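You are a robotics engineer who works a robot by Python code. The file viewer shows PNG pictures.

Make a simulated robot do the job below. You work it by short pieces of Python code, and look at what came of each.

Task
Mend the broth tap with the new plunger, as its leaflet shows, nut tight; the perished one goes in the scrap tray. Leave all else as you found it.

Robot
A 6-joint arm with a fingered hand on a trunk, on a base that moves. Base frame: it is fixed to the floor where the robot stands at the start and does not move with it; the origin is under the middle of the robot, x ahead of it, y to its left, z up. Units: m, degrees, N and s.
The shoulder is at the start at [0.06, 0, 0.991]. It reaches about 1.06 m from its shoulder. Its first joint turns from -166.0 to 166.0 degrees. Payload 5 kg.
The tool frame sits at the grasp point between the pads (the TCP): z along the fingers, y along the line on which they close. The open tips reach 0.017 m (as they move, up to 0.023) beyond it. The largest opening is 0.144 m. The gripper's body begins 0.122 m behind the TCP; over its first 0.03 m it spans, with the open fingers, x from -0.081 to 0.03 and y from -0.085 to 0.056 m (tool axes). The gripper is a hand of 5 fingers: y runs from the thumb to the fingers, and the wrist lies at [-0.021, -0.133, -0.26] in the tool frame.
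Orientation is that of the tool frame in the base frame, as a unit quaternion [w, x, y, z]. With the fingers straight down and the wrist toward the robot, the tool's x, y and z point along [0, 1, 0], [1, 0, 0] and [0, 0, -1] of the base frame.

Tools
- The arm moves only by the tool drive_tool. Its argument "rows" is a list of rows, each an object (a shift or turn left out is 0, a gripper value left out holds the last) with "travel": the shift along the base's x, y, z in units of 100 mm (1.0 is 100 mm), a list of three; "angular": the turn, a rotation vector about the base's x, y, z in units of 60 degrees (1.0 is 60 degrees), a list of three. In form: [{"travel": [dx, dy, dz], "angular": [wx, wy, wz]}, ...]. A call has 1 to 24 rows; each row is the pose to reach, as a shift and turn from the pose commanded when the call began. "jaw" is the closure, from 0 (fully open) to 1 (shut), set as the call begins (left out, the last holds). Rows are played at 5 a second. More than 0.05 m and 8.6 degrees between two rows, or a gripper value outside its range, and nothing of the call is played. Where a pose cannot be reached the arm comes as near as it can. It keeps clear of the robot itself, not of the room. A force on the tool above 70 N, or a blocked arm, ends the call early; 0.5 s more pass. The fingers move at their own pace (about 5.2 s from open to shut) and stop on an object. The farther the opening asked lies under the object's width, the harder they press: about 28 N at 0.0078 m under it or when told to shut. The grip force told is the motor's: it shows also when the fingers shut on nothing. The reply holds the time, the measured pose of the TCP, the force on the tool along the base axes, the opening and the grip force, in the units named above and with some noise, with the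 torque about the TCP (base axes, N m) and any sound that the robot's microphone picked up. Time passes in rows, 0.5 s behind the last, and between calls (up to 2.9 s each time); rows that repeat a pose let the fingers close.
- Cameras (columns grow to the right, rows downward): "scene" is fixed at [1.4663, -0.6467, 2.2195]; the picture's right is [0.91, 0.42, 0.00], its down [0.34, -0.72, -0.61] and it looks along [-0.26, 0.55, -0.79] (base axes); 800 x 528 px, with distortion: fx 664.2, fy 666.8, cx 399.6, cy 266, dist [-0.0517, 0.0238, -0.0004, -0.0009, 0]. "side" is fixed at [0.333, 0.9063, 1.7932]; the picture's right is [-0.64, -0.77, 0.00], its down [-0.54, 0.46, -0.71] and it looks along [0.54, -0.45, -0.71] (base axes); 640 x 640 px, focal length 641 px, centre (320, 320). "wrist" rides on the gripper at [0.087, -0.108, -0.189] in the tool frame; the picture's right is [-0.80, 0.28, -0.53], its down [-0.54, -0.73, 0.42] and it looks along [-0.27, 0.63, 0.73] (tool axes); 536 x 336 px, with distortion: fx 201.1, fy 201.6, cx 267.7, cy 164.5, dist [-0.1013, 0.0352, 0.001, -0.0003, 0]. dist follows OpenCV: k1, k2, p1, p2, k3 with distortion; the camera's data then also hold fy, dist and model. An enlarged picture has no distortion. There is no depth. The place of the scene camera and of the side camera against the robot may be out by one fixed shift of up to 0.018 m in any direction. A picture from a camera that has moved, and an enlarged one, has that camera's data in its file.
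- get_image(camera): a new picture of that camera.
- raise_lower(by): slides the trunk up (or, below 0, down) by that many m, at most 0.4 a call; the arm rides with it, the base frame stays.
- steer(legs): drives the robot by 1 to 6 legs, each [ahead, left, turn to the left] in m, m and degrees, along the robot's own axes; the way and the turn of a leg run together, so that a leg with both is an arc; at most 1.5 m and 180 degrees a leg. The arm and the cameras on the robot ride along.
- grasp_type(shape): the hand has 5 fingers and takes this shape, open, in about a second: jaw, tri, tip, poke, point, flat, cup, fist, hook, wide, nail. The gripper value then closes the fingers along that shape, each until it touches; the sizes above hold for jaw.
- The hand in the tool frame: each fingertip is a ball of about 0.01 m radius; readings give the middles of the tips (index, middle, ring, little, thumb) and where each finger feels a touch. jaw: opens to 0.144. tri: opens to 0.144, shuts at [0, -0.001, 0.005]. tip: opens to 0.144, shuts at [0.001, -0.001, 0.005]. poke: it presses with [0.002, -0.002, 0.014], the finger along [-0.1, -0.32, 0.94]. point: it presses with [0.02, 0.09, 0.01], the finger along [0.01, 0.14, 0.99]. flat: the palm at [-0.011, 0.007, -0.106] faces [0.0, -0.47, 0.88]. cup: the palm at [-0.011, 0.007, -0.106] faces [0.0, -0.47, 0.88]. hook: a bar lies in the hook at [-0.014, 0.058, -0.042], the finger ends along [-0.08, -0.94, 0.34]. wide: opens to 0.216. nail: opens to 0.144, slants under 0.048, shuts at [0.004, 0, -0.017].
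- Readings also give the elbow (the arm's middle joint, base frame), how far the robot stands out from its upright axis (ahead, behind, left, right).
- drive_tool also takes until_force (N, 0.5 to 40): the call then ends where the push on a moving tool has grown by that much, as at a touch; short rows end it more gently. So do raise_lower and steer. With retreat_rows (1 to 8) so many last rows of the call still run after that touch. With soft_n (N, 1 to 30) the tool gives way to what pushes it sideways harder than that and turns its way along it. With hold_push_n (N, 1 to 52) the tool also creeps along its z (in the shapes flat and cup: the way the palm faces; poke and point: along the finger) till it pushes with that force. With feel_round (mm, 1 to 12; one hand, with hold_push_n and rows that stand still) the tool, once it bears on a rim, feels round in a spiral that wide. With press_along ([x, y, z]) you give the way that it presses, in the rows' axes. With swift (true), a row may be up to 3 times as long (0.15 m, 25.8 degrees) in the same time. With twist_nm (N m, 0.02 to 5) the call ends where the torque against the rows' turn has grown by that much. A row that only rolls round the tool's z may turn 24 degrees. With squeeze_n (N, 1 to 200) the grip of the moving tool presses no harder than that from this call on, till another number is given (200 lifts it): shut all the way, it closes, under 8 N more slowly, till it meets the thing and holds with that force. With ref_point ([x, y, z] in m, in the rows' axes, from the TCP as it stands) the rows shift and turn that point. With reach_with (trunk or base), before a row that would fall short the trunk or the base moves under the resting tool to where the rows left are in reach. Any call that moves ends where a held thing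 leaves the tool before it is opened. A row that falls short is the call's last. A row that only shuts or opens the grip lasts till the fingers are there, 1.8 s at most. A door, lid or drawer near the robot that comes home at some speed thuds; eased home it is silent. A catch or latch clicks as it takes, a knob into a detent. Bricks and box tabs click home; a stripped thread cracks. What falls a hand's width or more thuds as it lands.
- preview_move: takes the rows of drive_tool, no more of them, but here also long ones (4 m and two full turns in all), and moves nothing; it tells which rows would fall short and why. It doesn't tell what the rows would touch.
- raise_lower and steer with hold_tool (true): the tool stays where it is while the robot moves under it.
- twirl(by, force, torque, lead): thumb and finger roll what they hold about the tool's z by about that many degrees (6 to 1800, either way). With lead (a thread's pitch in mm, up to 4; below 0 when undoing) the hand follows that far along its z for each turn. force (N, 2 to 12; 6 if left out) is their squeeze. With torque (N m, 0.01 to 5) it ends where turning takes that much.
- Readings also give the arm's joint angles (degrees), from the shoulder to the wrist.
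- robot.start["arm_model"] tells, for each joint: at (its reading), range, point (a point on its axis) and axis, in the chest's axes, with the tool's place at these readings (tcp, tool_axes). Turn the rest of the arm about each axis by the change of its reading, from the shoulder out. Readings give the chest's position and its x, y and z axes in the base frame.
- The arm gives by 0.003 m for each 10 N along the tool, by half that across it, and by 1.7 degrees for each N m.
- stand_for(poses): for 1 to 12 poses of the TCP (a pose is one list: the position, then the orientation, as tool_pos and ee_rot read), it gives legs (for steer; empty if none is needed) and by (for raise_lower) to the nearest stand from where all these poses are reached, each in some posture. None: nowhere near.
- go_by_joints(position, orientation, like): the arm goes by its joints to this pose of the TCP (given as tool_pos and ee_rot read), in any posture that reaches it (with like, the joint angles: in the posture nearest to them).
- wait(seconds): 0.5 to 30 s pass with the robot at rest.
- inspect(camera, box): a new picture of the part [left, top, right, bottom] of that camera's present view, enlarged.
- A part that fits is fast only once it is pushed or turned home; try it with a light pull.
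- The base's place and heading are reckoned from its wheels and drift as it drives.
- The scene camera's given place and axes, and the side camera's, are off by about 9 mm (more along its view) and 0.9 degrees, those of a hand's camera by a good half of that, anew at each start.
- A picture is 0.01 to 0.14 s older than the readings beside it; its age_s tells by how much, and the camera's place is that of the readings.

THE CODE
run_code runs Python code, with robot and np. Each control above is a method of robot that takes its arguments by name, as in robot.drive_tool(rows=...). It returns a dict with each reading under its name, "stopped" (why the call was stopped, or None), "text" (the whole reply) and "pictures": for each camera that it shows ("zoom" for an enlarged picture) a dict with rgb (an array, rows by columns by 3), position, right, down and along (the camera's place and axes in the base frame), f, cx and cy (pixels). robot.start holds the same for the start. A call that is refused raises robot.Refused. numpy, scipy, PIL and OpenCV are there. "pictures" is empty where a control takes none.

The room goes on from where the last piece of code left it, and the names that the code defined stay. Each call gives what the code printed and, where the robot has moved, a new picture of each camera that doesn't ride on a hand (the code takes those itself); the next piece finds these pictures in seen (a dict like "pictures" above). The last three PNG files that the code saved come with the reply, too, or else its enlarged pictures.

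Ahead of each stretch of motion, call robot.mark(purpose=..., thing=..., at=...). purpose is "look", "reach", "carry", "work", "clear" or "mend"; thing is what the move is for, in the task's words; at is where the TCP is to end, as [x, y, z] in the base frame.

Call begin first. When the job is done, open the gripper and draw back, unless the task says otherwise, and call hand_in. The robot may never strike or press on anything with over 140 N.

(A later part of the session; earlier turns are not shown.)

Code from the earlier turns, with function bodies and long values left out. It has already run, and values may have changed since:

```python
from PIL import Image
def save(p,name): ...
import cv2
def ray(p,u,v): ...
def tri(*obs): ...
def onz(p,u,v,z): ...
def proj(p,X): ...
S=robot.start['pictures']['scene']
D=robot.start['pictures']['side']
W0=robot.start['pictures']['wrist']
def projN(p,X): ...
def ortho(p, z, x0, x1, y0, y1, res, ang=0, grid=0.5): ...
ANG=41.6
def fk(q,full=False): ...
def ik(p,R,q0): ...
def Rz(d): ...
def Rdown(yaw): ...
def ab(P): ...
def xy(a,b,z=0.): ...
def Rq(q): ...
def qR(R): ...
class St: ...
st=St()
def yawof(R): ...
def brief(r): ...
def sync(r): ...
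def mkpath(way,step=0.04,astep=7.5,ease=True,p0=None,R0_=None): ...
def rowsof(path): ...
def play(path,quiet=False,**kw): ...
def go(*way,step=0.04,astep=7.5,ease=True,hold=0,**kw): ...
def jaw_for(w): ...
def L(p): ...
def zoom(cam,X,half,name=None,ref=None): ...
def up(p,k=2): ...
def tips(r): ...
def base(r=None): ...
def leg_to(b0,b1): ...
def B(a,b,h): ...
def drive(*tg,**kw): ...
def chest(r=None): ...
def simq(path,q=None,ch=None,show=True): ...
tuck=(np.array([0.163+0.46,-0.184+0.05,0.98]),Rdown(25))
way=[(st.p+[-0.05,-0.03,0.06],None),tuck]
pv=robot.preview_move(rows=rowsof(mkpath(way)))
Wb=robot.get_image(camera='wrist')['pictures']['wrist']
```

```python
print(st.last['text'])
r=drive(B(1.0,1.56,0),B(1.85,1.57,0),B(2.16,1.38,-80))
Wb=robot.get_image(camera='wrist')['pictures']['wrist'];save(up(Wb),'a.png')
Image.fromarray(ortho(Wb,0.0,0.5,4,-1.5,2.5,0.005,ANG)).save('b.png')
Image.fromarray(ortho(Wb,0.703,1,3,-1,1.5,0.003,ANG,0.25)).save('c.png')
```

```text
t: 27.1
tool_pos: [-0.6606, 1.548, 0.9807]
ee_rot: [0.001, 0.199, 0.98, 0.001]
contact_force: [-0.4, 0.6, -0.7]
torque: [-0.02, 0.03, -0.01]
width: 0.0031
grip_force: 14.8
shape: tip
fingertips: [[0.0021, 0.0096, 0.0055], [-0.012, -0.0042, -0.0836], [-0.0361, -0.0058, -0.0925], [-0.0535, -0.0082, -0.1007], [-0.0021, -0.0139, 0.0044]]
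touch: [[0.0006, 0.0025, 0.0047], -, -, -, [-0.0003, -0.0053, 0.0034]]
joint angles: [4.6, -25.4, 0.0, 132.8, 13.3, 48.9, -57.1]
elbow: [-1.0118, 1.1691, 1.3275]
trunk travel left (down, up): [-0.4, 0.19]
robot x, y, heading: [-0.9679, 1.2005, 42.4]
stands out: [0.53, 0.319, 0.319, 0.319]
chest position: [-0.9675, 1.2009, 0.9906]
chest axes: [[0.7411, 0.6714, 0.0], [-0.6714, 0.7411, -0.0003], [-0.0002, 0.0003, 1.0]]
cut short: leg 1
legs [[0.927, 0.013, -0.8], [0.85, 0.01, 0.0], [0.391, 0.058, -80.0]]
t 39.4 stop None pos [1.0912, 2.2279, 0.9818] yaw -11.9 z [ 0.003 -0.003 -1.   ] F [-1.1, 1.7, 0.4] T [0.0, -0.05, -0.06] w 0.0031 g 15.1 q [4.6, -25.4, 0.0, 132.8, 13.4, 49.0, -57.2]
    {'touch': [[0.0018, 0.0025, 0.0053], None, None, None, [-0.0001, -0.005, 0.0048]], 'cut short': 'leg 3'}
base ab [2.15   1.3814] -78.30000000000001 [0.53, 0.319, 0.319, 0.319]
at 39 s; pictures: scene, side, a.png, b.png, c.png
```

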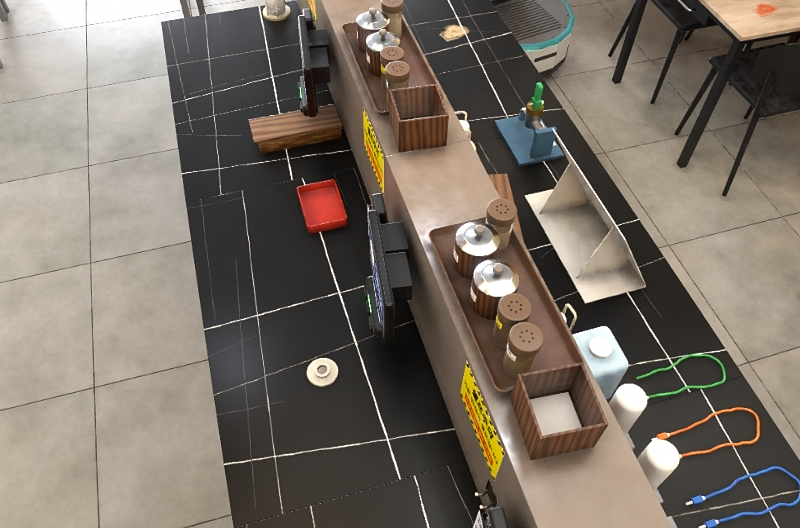

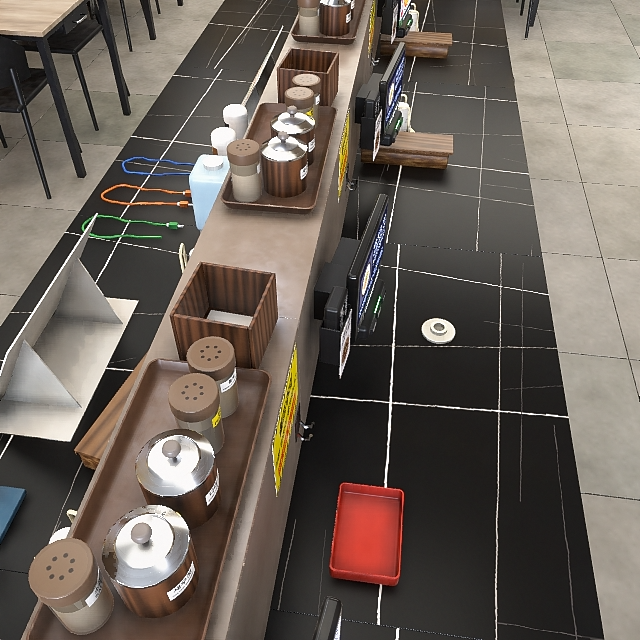

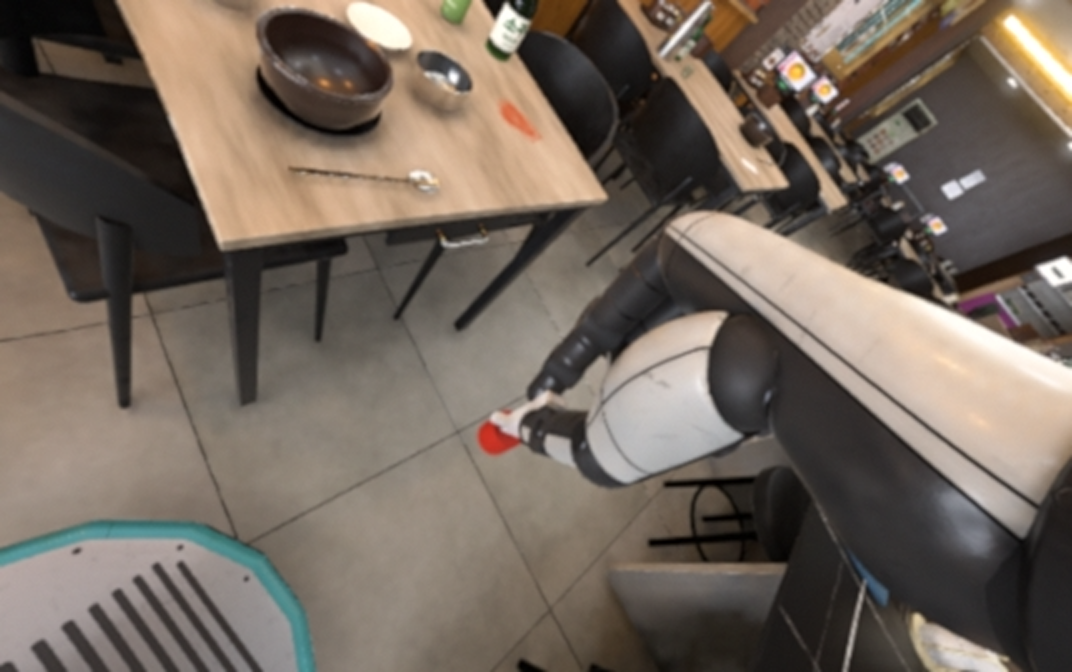

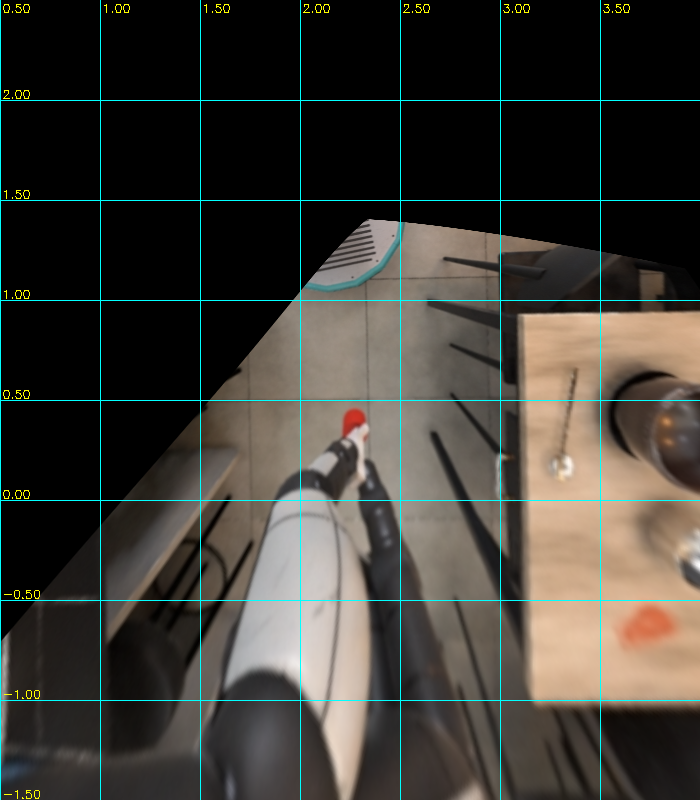

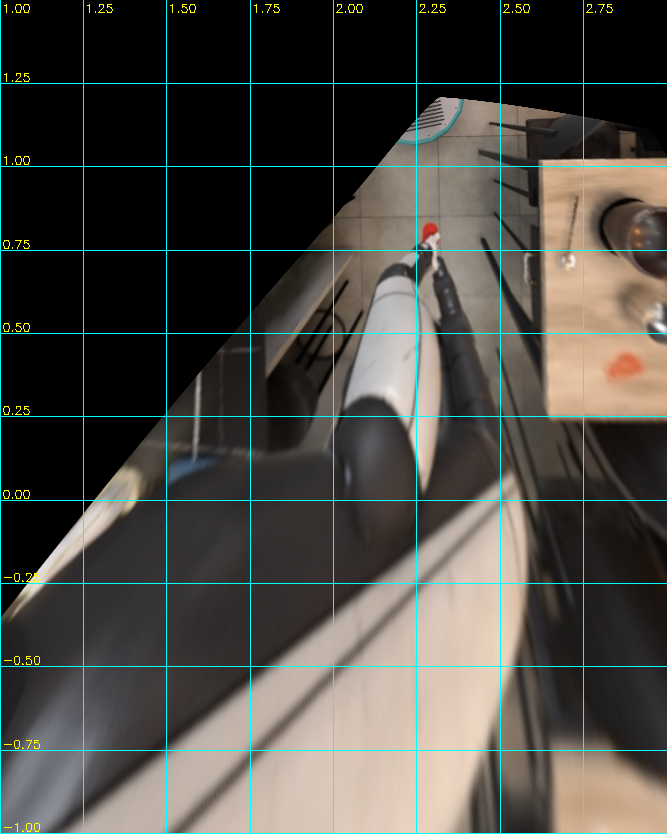

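```python
r=drive(B(2.20,0.62,-90),B(2.205,0.3,-118),B(2.21,0.0,-147))
Wb=robot.get_image(camera='wrist')['pictures']['wrist'];save(up(Wb),'a.png')
Image.fromarray(ortho(Wb,0.703,1,2.5,-1,1.0,0.002,ANG,0.25)).save('c.png')
```

```text
legs [[0.764, -0.028, -11.7], [0.312, 0.083, -28.0], [0.22, 0.209, -29.0]]
t 47.2 stop None pos [1.5838, 1.0246, 0.9808] yaw -79.1 z [-0.002 -0.004 -1.   ] F [0.4, 0.1, -0.1] T [-0.02, -0.01, -0.03] w 0.0031 g 15.5 q [4.6, -25.4, 0.0, 132.9, 13.4, 48.9, -57.1]
    {'touch': [[0.0009, 0.0035, 0.0052], None, None, None, [0.0002, -0.0054, 0.0041]]}
base ab [2.2133 0.0163] -145.5 [0.53, 0.319, 0.319, 0.319]
at 47 s; pictures: scene, side, a.png, c.png
```

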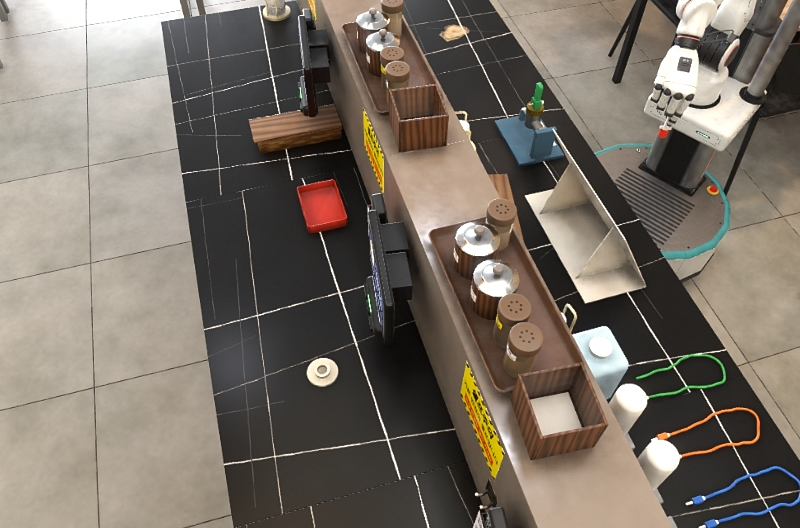

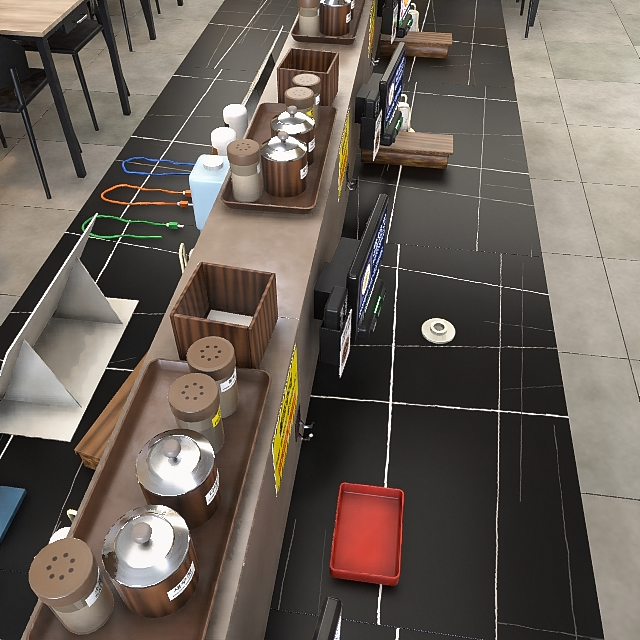

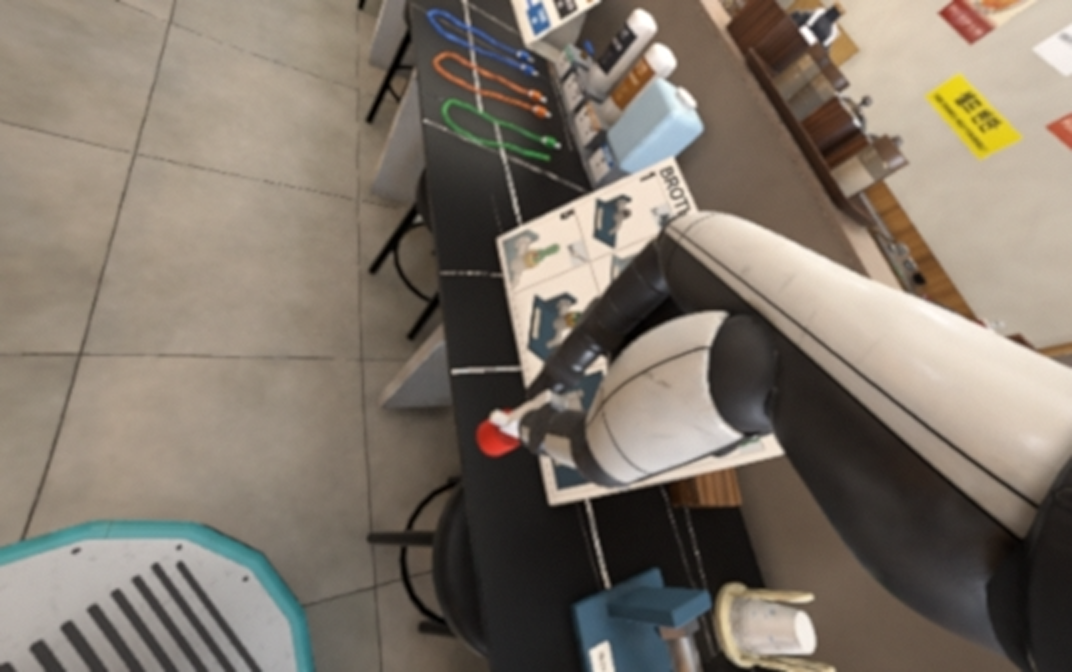

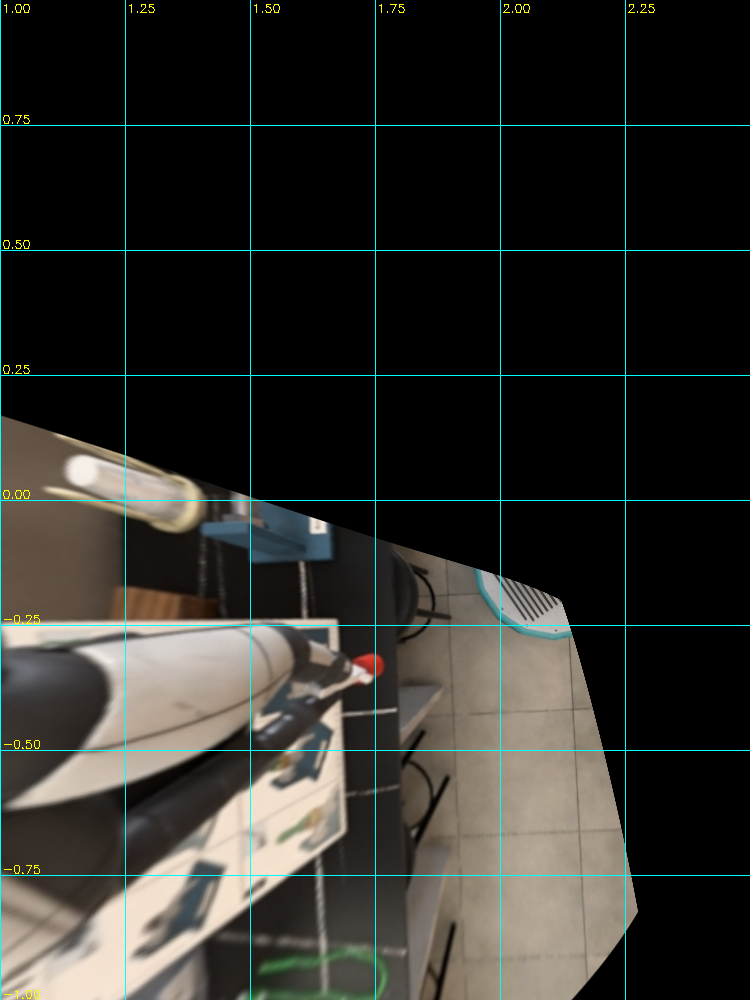

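```python
def onplane(p,u,v,P0,n):
    o,d=ray(p,u,v);return o+d*((P0-o)@n)/(d@n)
EA=xy(1,0);EB=xy(0,1);EZ=np.array([0,0,1.])
W1=Wb;r1=st.last
for a in(1.685,1.65):print(ab(onplane(Wb,336,78.5,xy(a,0),EA)))
# camera in the tool frame, as reported
Rt=Rq(r1['ee_rot']);CP=Rt.T@(Wb['position']-np.array(r1['tool_pos']));CR=Rt.T@np.array([Wb['right'],Wb['down'],Wb['along']]).T
print(CP,CR.T)
def camat(p,R):
    c=dict(W0);c['position']=p+R@CP;M=R@CR;c['right'],c['down'],c['along']=M.T;return c
def Rab(h): return Rdown(h+ANG)
LC=[xy(1.69,-0.665,0.703),xy(1.68,-0.24,0.703),xy(1.65,-0.24,0.95),xy(1.66,-0.665,0.95)]
TAP=xy(1.6,0.02,0.88)
for a,b,z,h in[(1.83,-0.27,0.93,-190),(1.82,-0.27,0.88,-180),(1.82,-0.27,0.88,-190),(1.82,-0.2,0.9,-170),(1.82,-0.2,0.9,-180),(1.85,-0.27,0.86,-180)]:
    c=camat(xy(a,b,z),Rab(h));print((a,b,z,h),ab(c['position']),[proj(c,x).round(0).tolist() for x in LC],proj(c,TAP).round(0))
way=[(xy(1.82,-0.24,0.88),Rab(-182))]
Q=simq(mkpath(way));print(robot.preview_move(rows=rowsof(mkpath(way)))['text'])
```

```text
[ 1.685  -0.5259  1.031 ]
[ 1.65   -0.5583  1.0156]
[ 0.0884 -0.1083 -0.188 ] [[-0.7969  0.2822 -0.5341]
 [-0.5415 -0.7255  0.4246]
 [-0.2678  0.6277  0.7309]]
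(1.83, -0.27, 0.93, -190) [ 1.9213 -0.3758  1.118 ] [[21.0, 91.0], [237.0, 179.0], [305.0, 108.0], [-292.0, -325.0]] [364. 166.]
(1.82, -0.27, 0.88, -180) [ 1.9283 -0.3584  1.068 ] [[60.0, 62.0], [254.0, 182.0], [341.0, 105.0], [-106.0, -336.0]] [395. 185.]
(1.82, -0.27, 0.88, -190) [ 1.9113 -0.3758  1.068 ] [[-4.0, 70.0], [246.0, 175.0], [327.0, 92.0], [-1226.0, -1340.0]] [383. 160.]
(1.82, -0.2, 0.9, -170) [ 1.942  -0.2682  1.088 ] [[79.0, 42.0], [235.0, 173.0], [313.0, 96.0], [14.0, -221.0]] [379. 195.]
(1.82, -0.2, 0.9, -180) [ 1.9283 -0.2884  1.088 ] [[15.0, 42.0], [225.0, 169.0], [297.0, 84.0], [-479.0, -687.0]] [369. 172.]
(1.85, -0.27, 0.86, -180) [ 1.9583 -0.3584  1.048 ] [[73.0, 47.0], [263.0, 168.0], [352.0, 87.0], [-74.0, -384.0]] [402. 172.]
[[  4. -25.   0. 134.  12.  46. -52.   0.]
 [  3. -26.   0. 136.   7.  41. -40.   0.]
 [  1. -26.   0. 138.   1.  37. -25.   0.]
 [ -1. -26.   0. 139.  -8.  35. -10.   0.]
 [ -3. -25.   0. 140. -19.  33.   7.   0.]
 [ -4. -24.   0. 141. -30.  34.  24.   0.]
 [ -6. -23.   0. 142. -40.  35.  39.   0.]
 [ -8. -20.   0. 142. -48.  38.  52.   0.]
 [-10. -16.   0. 141. -57.  43.  68.   0.]]
every row is in reach
fingertips at the last pose, as now bent (base frame): [[1.514, 1.021, 0.873], [1.516, 1.041, 0.963], [1.502, 1.061, 0.972], [1.493, 1.075, 0.98], [1.53, 1.038, 0.875]]
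at 47 s; pictures: scene, side
```

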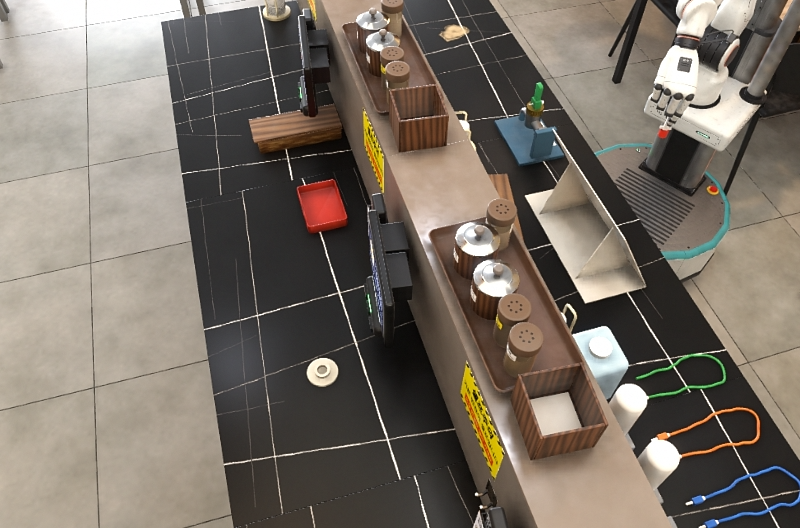

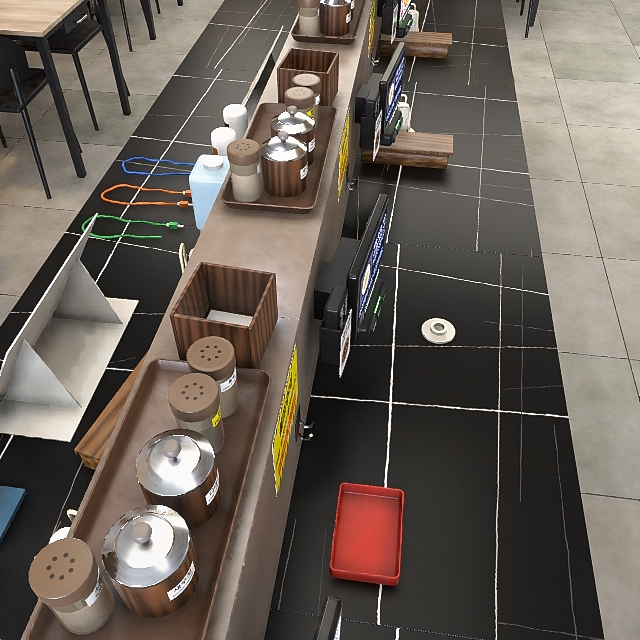

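```python
LC=[xy(1.69,-0.665,0.703),xy(1.68,-0.24,0.703),xy(1.6,-0.24,0.99),xy(1.6,-0.665,0.99)]
for a,b,z,h in[(1.83,-0.24,0.99,-150),(1.82,-0.22,1.0,-165),(1.81,-0.2,1.0,-170),(1.80,-0.15,1.0,-160)]:
    c=camat(xy(a,b,z),Rab(h));print((a,b,z,h),ab(c['position']),[proj(c,x).round(0).tolist() for x in LC],proj(c,TAP).round(0))
way=[(xy(1.80,-0.19,1.0),Rab(-163))]
pv=robot.preview_move(rows=rowsof(mkpath(way)));print(pv['text'])
robot.mark(purpose='look',thing='leaflet',at=L(way[0][0]))
r=go(*way);r2=r
W2=robot.get_image(camera='wrist')['pictures']['wrist'];save(up(W2),'a.png')
```

```text
(1.83, -0.24, 0.99, -150) [ 1.9679 -0.2624  1.178 ] [[167.0, 85.0], [247.0, 208.0], [344.0, 147.0], [230.0, -9.0]] [368. 264.]
(1.82, -0.22, 1.0, -165) [ 1.9474 -0.2773  1.188 ] [[112.0, 82.0], [229.0, 195.0], [313.0, 121.0], [153.0, -46.0]] [352. 224.]
(1.81, -0.2, 1.0, -170) [ 1.932  -0.2682  1.188 ] [[82.0, 80.0], [217.0, 190.0], [296.0, 109.0], [104.0, -77.0]] [342. 211.]
(1.8, -0.15, 1.0, -160) [ 1.932 -0.196  1.188] [[105.0, 64.0], [210.0, 183.0], [291.0, 103.0], [144.0, -67.0]] [334. 220.]
every row is in reach
fingertips at the last pose, as now bent (base frame): [[1.469, 1.044, 0.993], [1.464, 1.063, 1.083], [1.445, 1.077, 1.092], [1.431, 1.088, 1.1], [1.478, 1.065, 0.995]]
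t 49.2 stop None pos [1.4727, 1.053, 1.0009] yaw -121.4 z [ 0.    -0.006 -1.   ] F [0.1, -0.3, -1.0] T [0.03, 0.0, -0.01] w 0.0031 g 15.1 q [9.4, -29.7, 0.0, 133.1, -19.5, 46.3, 0.3]
    {'touch': [[0.0007, 0.0034, 0.0046], None, None, None, [-0.0011, -0.0055, 0.0042]], "joints allow a turn about the tool's z of": [220.0, -120.0]}
at 49 s; pictures: scene, side, a.png
```

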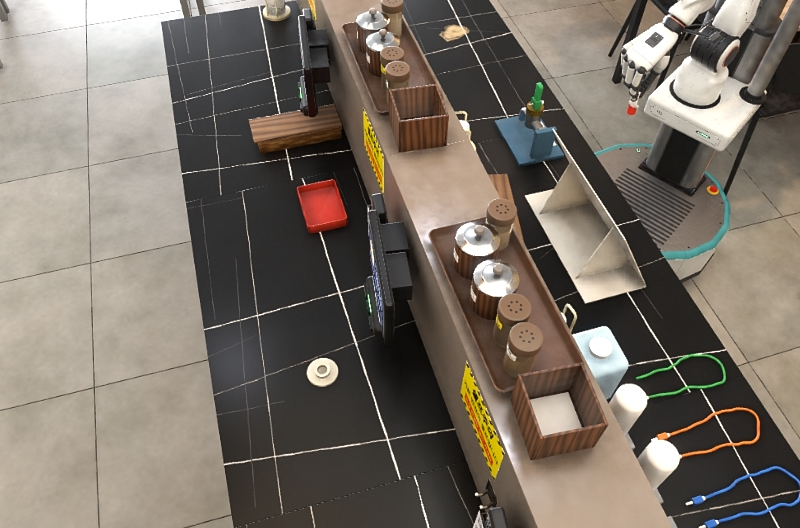

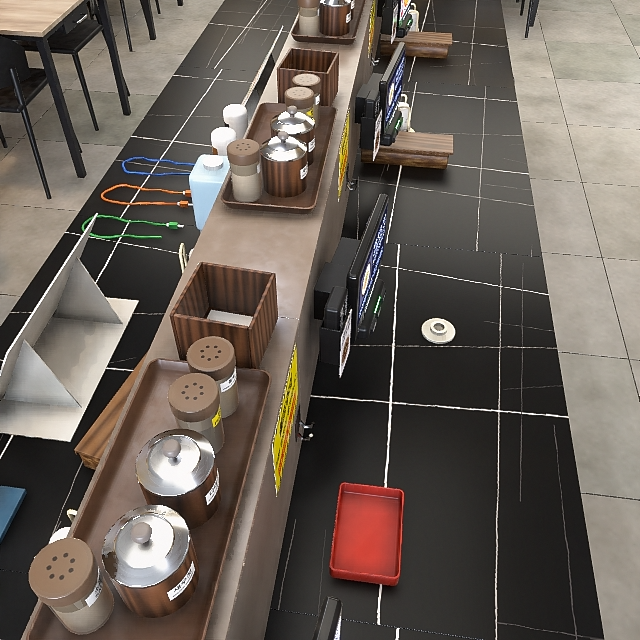

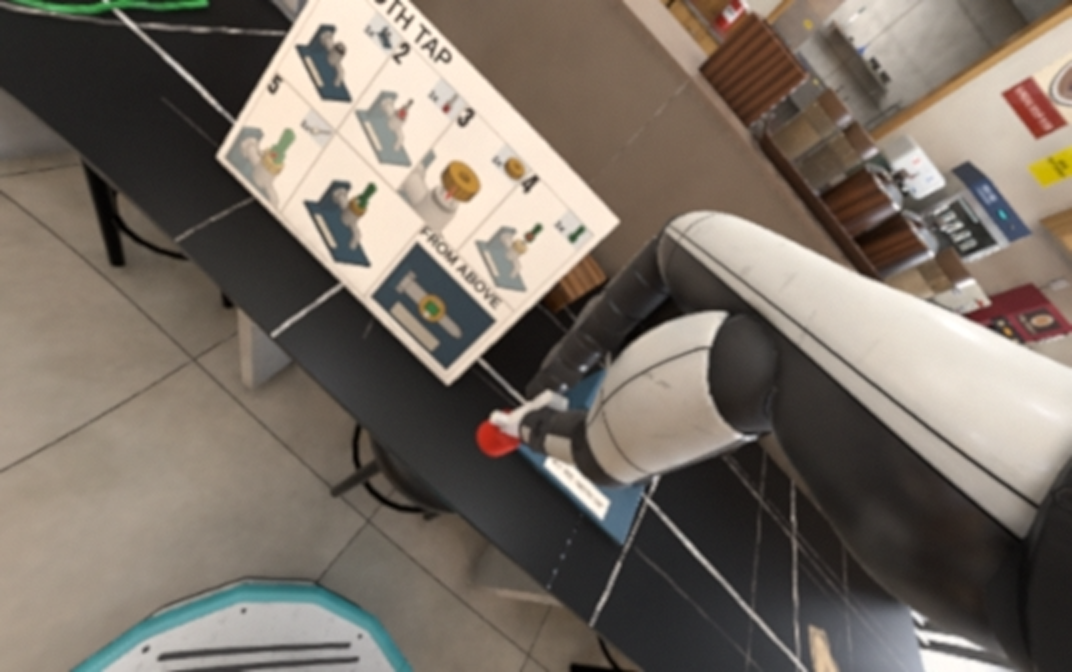

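```python
BL,e=tri((W1,249,118.5),(W2,108,78));print(ab(BL),e)
BR,e=tri((W1,275.5,252.5),(W2,224,192));print(ab(BR),e)
n=np.cross(BR-BL,EZ);n/=np.linalg.norm(n)
TR=onplane(W2,310,111,BR,n);print(ab(TR))
def planeview(ps,O,ex,ey,w,h,res):
    A,Bv=np.meshgrid(np.arange(0,w,res),np.arange(h,0,-res))
    X=(O+A[...,None]*ex+Bv[...,None]*ey).reshape(-1,3);out=np.zeros(A.shape+(3,),np.uint8)
    for p in ps:
        u,v=projN(p,X);u=u.reshape(A.shape).astype(np.float32)-0.5;v=v.reshape(A.shape).astype(np.float32)-0.5
        H,Wd=p['rgb'].shape[:2];m=(u>1)&(v>1)&(u<Wd-2)&(v<H-2)
        out[m]=cv2.remap(np.asarray(p['rgb']).astype(np.uint8),u,v,cv2.INTER_CUBIC)[m]
    return out
ex=(BR-BL)/np.linalg.norm(BR-BL);ey=(TR-BR);hh=np.linalg.norm(ey);ey/=hh;ww=np.linalg.norm(BR-BL)
tiles=[W2]
for fy in(0.1,0.3,0.5,0.65,0.8):
    for fx in np.linspace(0.06,0.94,8):
        tiles.append(zoom('wrist',BL+fx*ww*ex+fy*hh*ey,36,ref=W2))
im=planeview(tiles,BL,ex,ey,ww,hh,0.0002)
H,Wd=im.shape[:2];print(im.shape)
Image.fromarray(im).resize((Wd//2,H//2),Image.LANCZOS).save('a.png')
Image.fromarray(im[100:H*6//10,:Wd*55//100]).save('b.png');Image.fromarray(im[100:H*6//10,Wd*45//100:]).save('c.png');LEAF=im
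```

```text
[ 1.6694 -0.6841  0.6779] [0.0035, 0.0035]
[ 1.644  -0.233   0.6672] [0.0031, 0.0031]
[ 1.6441 -0.2356  1.0347]
(1838, 2260, 3)
at 49 s; pictures: a.png, b.png, c.png
```

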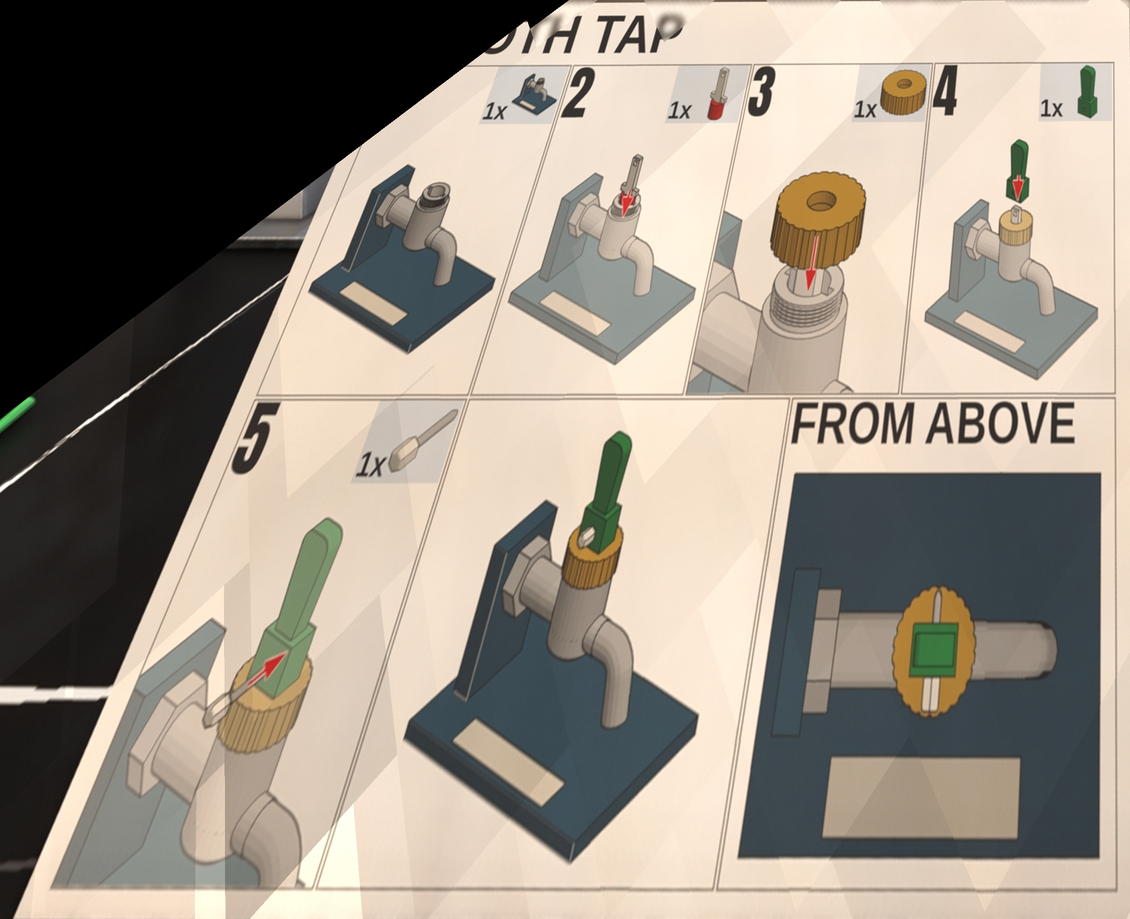

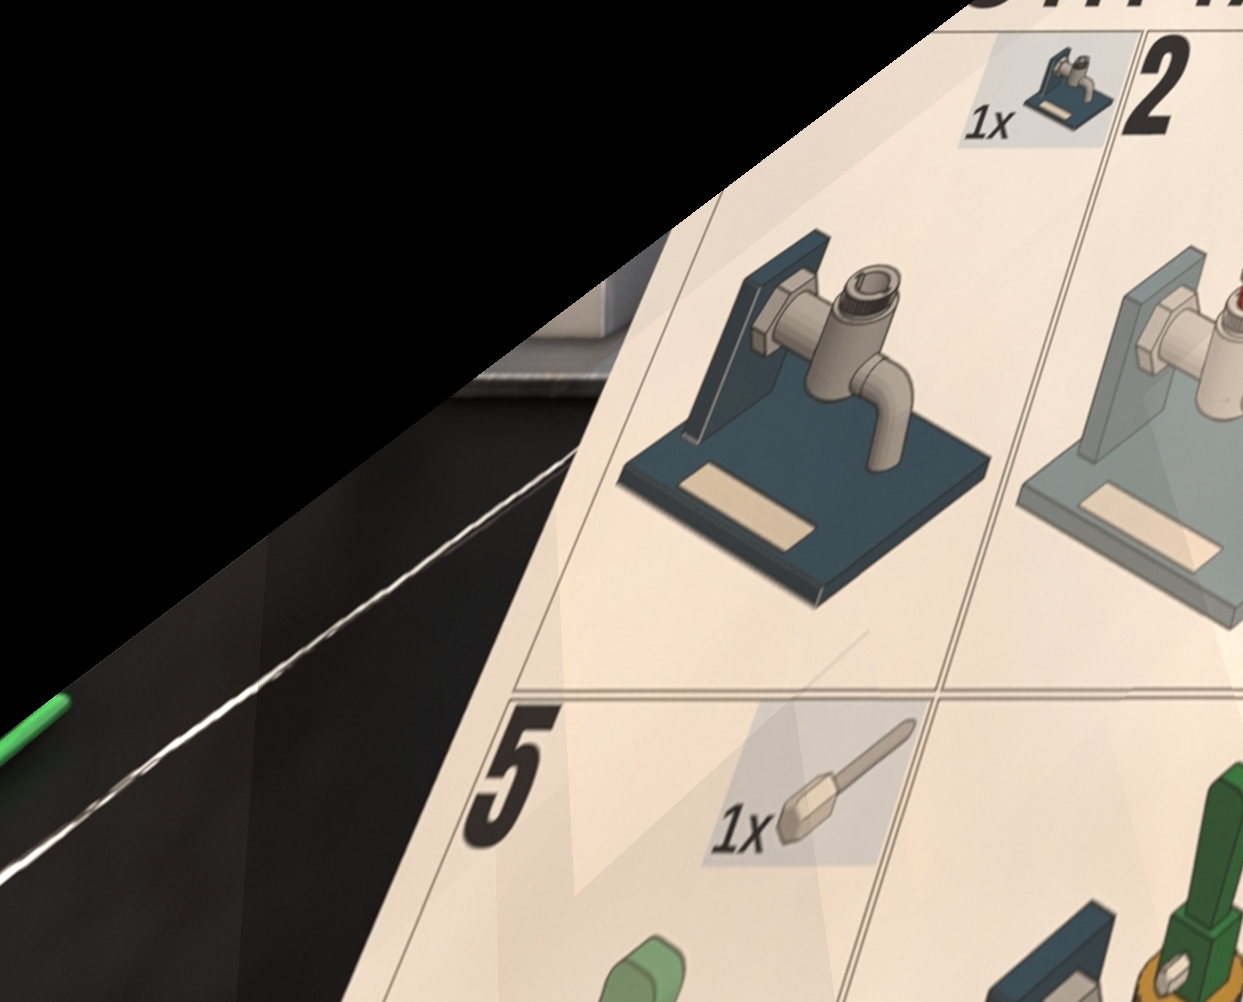

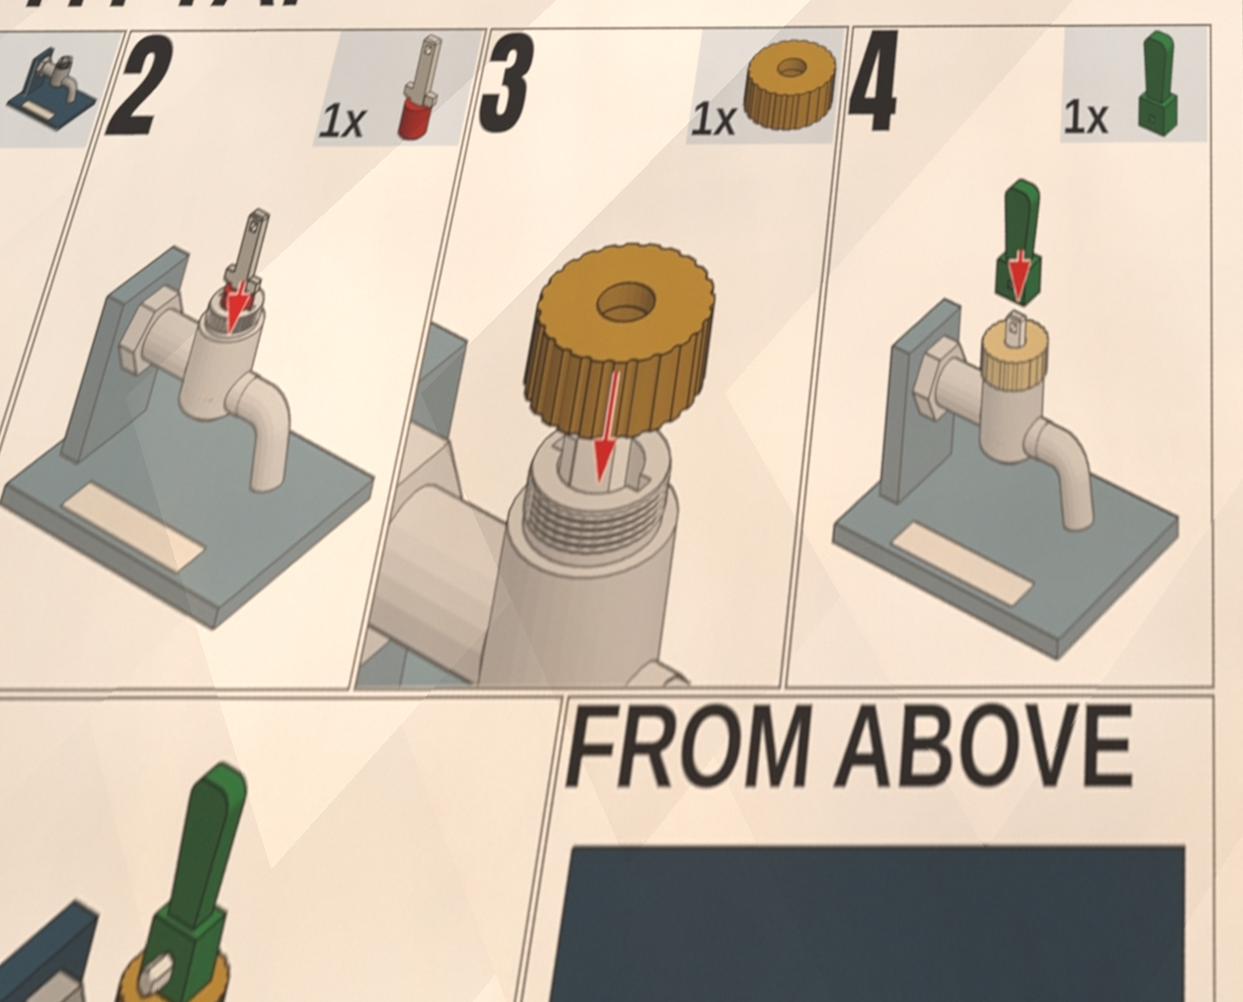

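```python
import time
t0=time.time()
for i in range(4):
    w=robot.get_image(camera='wrist')['pictures']['wrist'];print(w['position'],w['along'],w['right'])
print(time.time()-t0)
def wview(X,fov,name=None,size=900,cam='wrist',upv=None,k=None):
    """upright virtual view from the camera toward X; fov = width in m at X"""
    ref=robot.get_image(camera='wrist')['pictures']['wrist'] if cam=='wrist' else (S if cam=='scene' else D)
    o=np.array(ref['position']);d=np.array(X)-o;dist=np.linalg.norm(d);d/=dist
    rt=np.cross(d,EZ if upv is None else upv);rt/=np.linalg.norm(rt);dn=np.cross(d,rt)
    f=size*dist/fov
    V=dict(position=o,right=rt,down=dn,along=d,f=f,cx=size/2,cy=size/2)
    u,v=np.meshgrid(np.arange(size)+.5,np.arange(size)+.5)
    Xs=(o+d+((u-size/2)/f)[...,None]*rt+((v-size/2)/f)[...,None]*dn).reshape(-1,3)
    pu,pv=projN(ref,Xs);H,Wd=ref['rgb'].shape[:2]
    ok=(pu>0)&(pv>0)&(pu<Wd)&(pv<H)
    u0,u1,v0,v1=pu[ok].min(),pu[ok].max(),pv[ok].min(),pv[ok].max()
    mag=min(6,max(1.5,f/ref['f'])) if k is None else k
    tw,th=Wd/mag,H/mag
    nu=int(np.ceil((u1-u0)/(tw*0.8)));nv=int(np.ceil((v1-v0)/(th*0.75)))
    out=np.zeros((size,size,3),np.float32);ws=np.zeros((size,size,1),np.float32)+1e-9
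    for cu in u0+(np.arange(nu)+.5)*(u1-u0)/nu:
        for cv_ in v0+(np.arange(nv)+.5)*(v1-v0)/nv:
            z=dict(zoom(cam,(cu,cv_),tw/2,ref=ref))
            for kk in('position','right','down','along'): z[kk]=ref[kk]
            a,b=projN(z,Xs);a=a.reshape(size,size).astype(np.float32)-.5;b=b.reshape(size,size).astype(np.float32)-.5
            h,w=z['rgb'].shape[:2];wt=np.clip(np.minimum(np.minimum(a-1,w-2-a),np.minimum(b-1,h-2-b)),0,None)[...,None]
            out+=wt*cv2.remap(np.asarray(z['rgb']).astype(np.uint8),a,b,cv2.INTER_CUBIC);ws+=wt
    V['rgb']=np.clip(out/ws,0,255).astype(np.uint8);V['cam']=cam
    if cam=='wrist':
        M=np.array([ref['right'],ref['down'],ref['along']]).T;U,_,Vt=np.linalg.svd(M@CR.T);V['tR']=U@Vt;V['tp']=o-V['tR']@CP;V['tips']=np.array(st.last['fingertips'])
    if name: save(V,name)
    return V
V2a=wview(xy(1.63,0.02,0.71),0.25,'a.png');print(time.time()-t0,V2a['tp'])
V2b=wview(xy(1.66,-0.23,0.71),0.2,'b.png')
```

```text
[1.6042 1.1008 1.1885] [-0.5558 -0.3994 -0.7291] [-0.8273  0.1792  0.5325]
[1.6042 1.1008 1.1885] [-0.5558 -0.3994 -0.7291] [-0.8273  0.1792  0.5325]
[1.6042 1.1008 1.1885] [-0.5558 -0.3994 -0.7291] [-0.8273  0.1792  0.5325]
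[1.6042 1.1008 1.1885] [-0.5558 -0.3994 -0.7291] [-0.8273  0.1792  0.5325]
1.1660642623901367
4.439156770706177 [1.4724 1.0536 1.0006]
at 49 s; pictures: a.png, b.png
```

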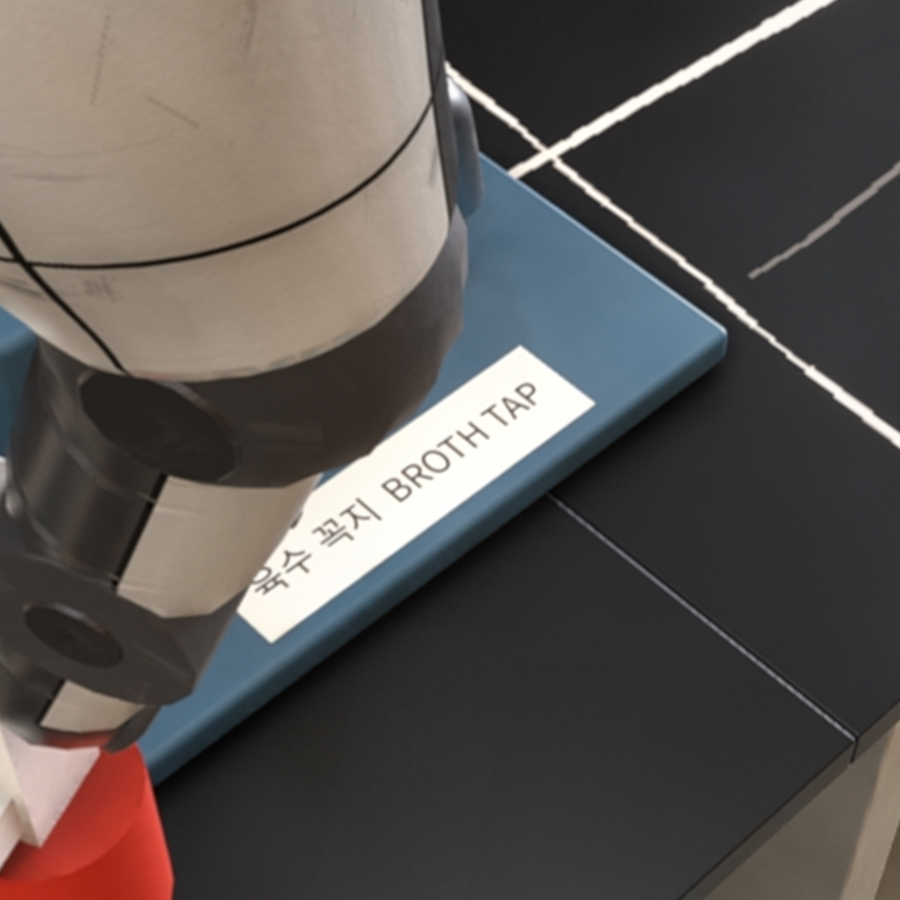

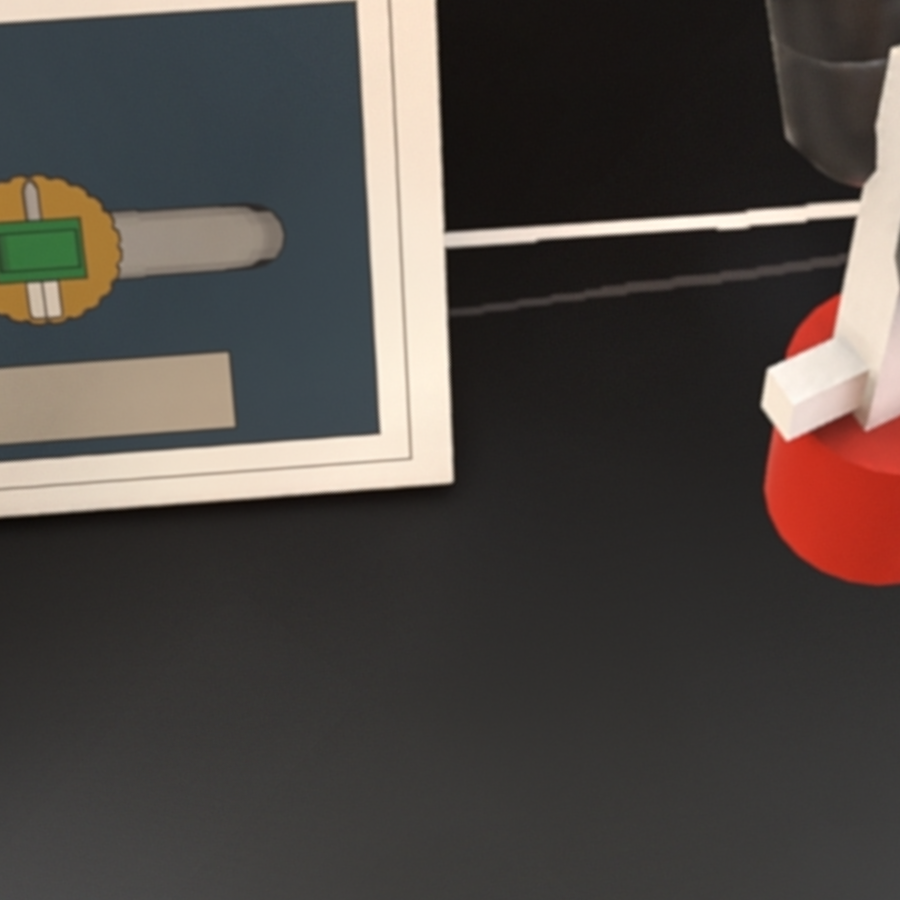

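```python
c,Rc=chest();print(ab(c))
for dz in(0,-0.12):
  print('trunk',dz)
  for nm,(a,b,z,h) in dict(newpl=(1.48,0.2,0.77,-190),handle=(1.66,0.19,0.78,-190),nut=(1.56,0.33,0.72,-190),old=(1.62,0.48,0.77,-200),tap=(1.6,0.02,0.86,-180),tapL=(1.6,0.02,0.86,-110),tapR=(1.6,0.02,0.86,-300),pin=(1.63,0.02,0.87,-270),pindown=(1.70,0.32,0.707,-270)).items():
    q=np.array(st.last['joint angles'])
    Q=simq(mkpath([(xy(a,b,1.0),Rab(-180)),(xy(a,b,1.0),Rab(h)),(xy(a,b,z),Rab(h))]),ch=(c+[0,0,dz],Rc),show=False)
    print(nm,Q[-1].round(0))
for a,b,z,h in[(1.78,0.14,0.96,-170),(1.76,0.12,0.93,-175),(1.72,0.15,0.92,-180),(1.70,0.17,0.90,-170),(1.6,0.2,0.9,-170),(1.48,0.2,0.85,-180)]:
    c_=camat(xy(a,b,z),Rab(h));print((a,b,z,h),ab(c_['position']),proj(c_,TAP).round(0),proj(c_,TAP+[0,0,0.07]).round(0),proj(c_,xy(1.63,0.02,0.71)).round(0))
```

```text
[2.216 0.018 0.991]
trunk 0
newpl [ 56.  37.   0.  91.  18.  20. -36.   0.]
handle [ 63.  14.   0. 125.  61.  14. -82.   0.]
nut [ 71.  41.   0.  93.  46.  23. -77.   0.]
old [ 83.  42.   0.  82.  30.  32. -67.   0.]
tap [ 42.   8.   0. 119.  11.  19. -26.   0.]
tapL [  52.   26.    0.   94.   20.   77. -129.    0.]
tapR [ 26.  35.   0.  80. -63. 109. 100.   0.]
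pin [ 24.  19.   0. 102. -63.  84.  93.   0.]
pindown [ 59.  31.   0. 113. -75.  44. 107.   0.]
trunk -0.12
newpl [ 56.  28.   0.  86.   5.  35. -30.   0.]
handle [ 63.   3.   0. 119.  20.  29. -47.   0.]
nut [ 71.  30.   0.  91.  24.  34. -60.   0.]
old [ 83.  34.   0.  77.  16.  45. -57.   0.]
tap [ 42.  -0.   0. 110.  -2.  39. -23.   0.]
tapL [  52.   21.    0.   85.   11.   91. -124.    0.]
tapR [   26.    30.     0.    71.  1277. -1209.  1434.     0.]
pin [ 24.  13.   0.  93. -67. 100.  77.   0.]
pindown [ 59.  18.   0. 111. -64.  53.  86.   0.]
(1.78, 0.14, 0.96, -170) [1.902  0.0718 1.148 ] [239. 109.] [257.  84.] [204. 158.]
(1.76, 0.12, 0.93, -175) [1.8756 0.0414 1.118 ] [241. 108.] [261.  79.] [203. 162.]
(1.72, 0.15, 0.92, -180) [1.8283 0.0616 1.108 ] [208. 104.] [226.  69.] [175. 166.]
(1.7, 0.17, 0.9, -170) [1.822  0.1018 1.088 ] [213.  93.] [233.  54.] [176. 158.]
(1.6, 0.2, 0.9, -170) [1.722  0.1318 1.088 ] [141. 110.] [146.  60.] [121. 182.]
(1.48, 0.2, 0.85, -180) [1.5883 0.1116 1.038 ] [-167.  236.] [-5027.     7.] [  3. 287.]
at 49 s; pictures: none, as the robot has not moved
```

```python
NEWP=xy(1.48,0.20,0.77)
robot.mark(purpose='carry',thing='new plunger',at=L(NEWP))
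PAIRS=[(r1,W1),(r2,W2)]
def rec():
    w=robot.get_image(camera='wrist')['pictures']['wrist'];PAIRS.append((st.last,w));return w
r=go((xy(1.755,-0.03,1.02),Rab(-168)),(xy(1.77,0.15,1.02),Rab(-176)));rec()
V3a=wview(xy(1.6,0.02,0.88),0.16,'a.png')
V3b=wview(xy(1.63,0.02,0.71),0.3,'b.png')
V3c=wview(xy(1.66,-0.23,0.71),0.2,'c.png')
```

```text
t 51.1 stop None pos [1.39, 1.1054, 1.0103] yaw -124.3 z [-0.003  0.003 -1.   ] F [-0.2, 0.0, -0.7] T [-0.01, 0.01, -0.01] w 0.0035 g 15.0 q [28.5, -29.6, 0.0, 131.5, -5.7, 48.6, -24.5]
    {'touch': [[0.0011, 0.0028, 0.0051], None, None, None, [-0.0003, -0.0054, 0.0045]], 'out of reach, approached as far as the arm can': "row 4 (row 4: the arm would meet the robot's body; short by 0.038 m and 1.0 degrees)", "joints allow a turn about the tool's z of": [230.0, 0.0]}
at 51 s; pictures: scene, side, a.png, b.png, c.png
```

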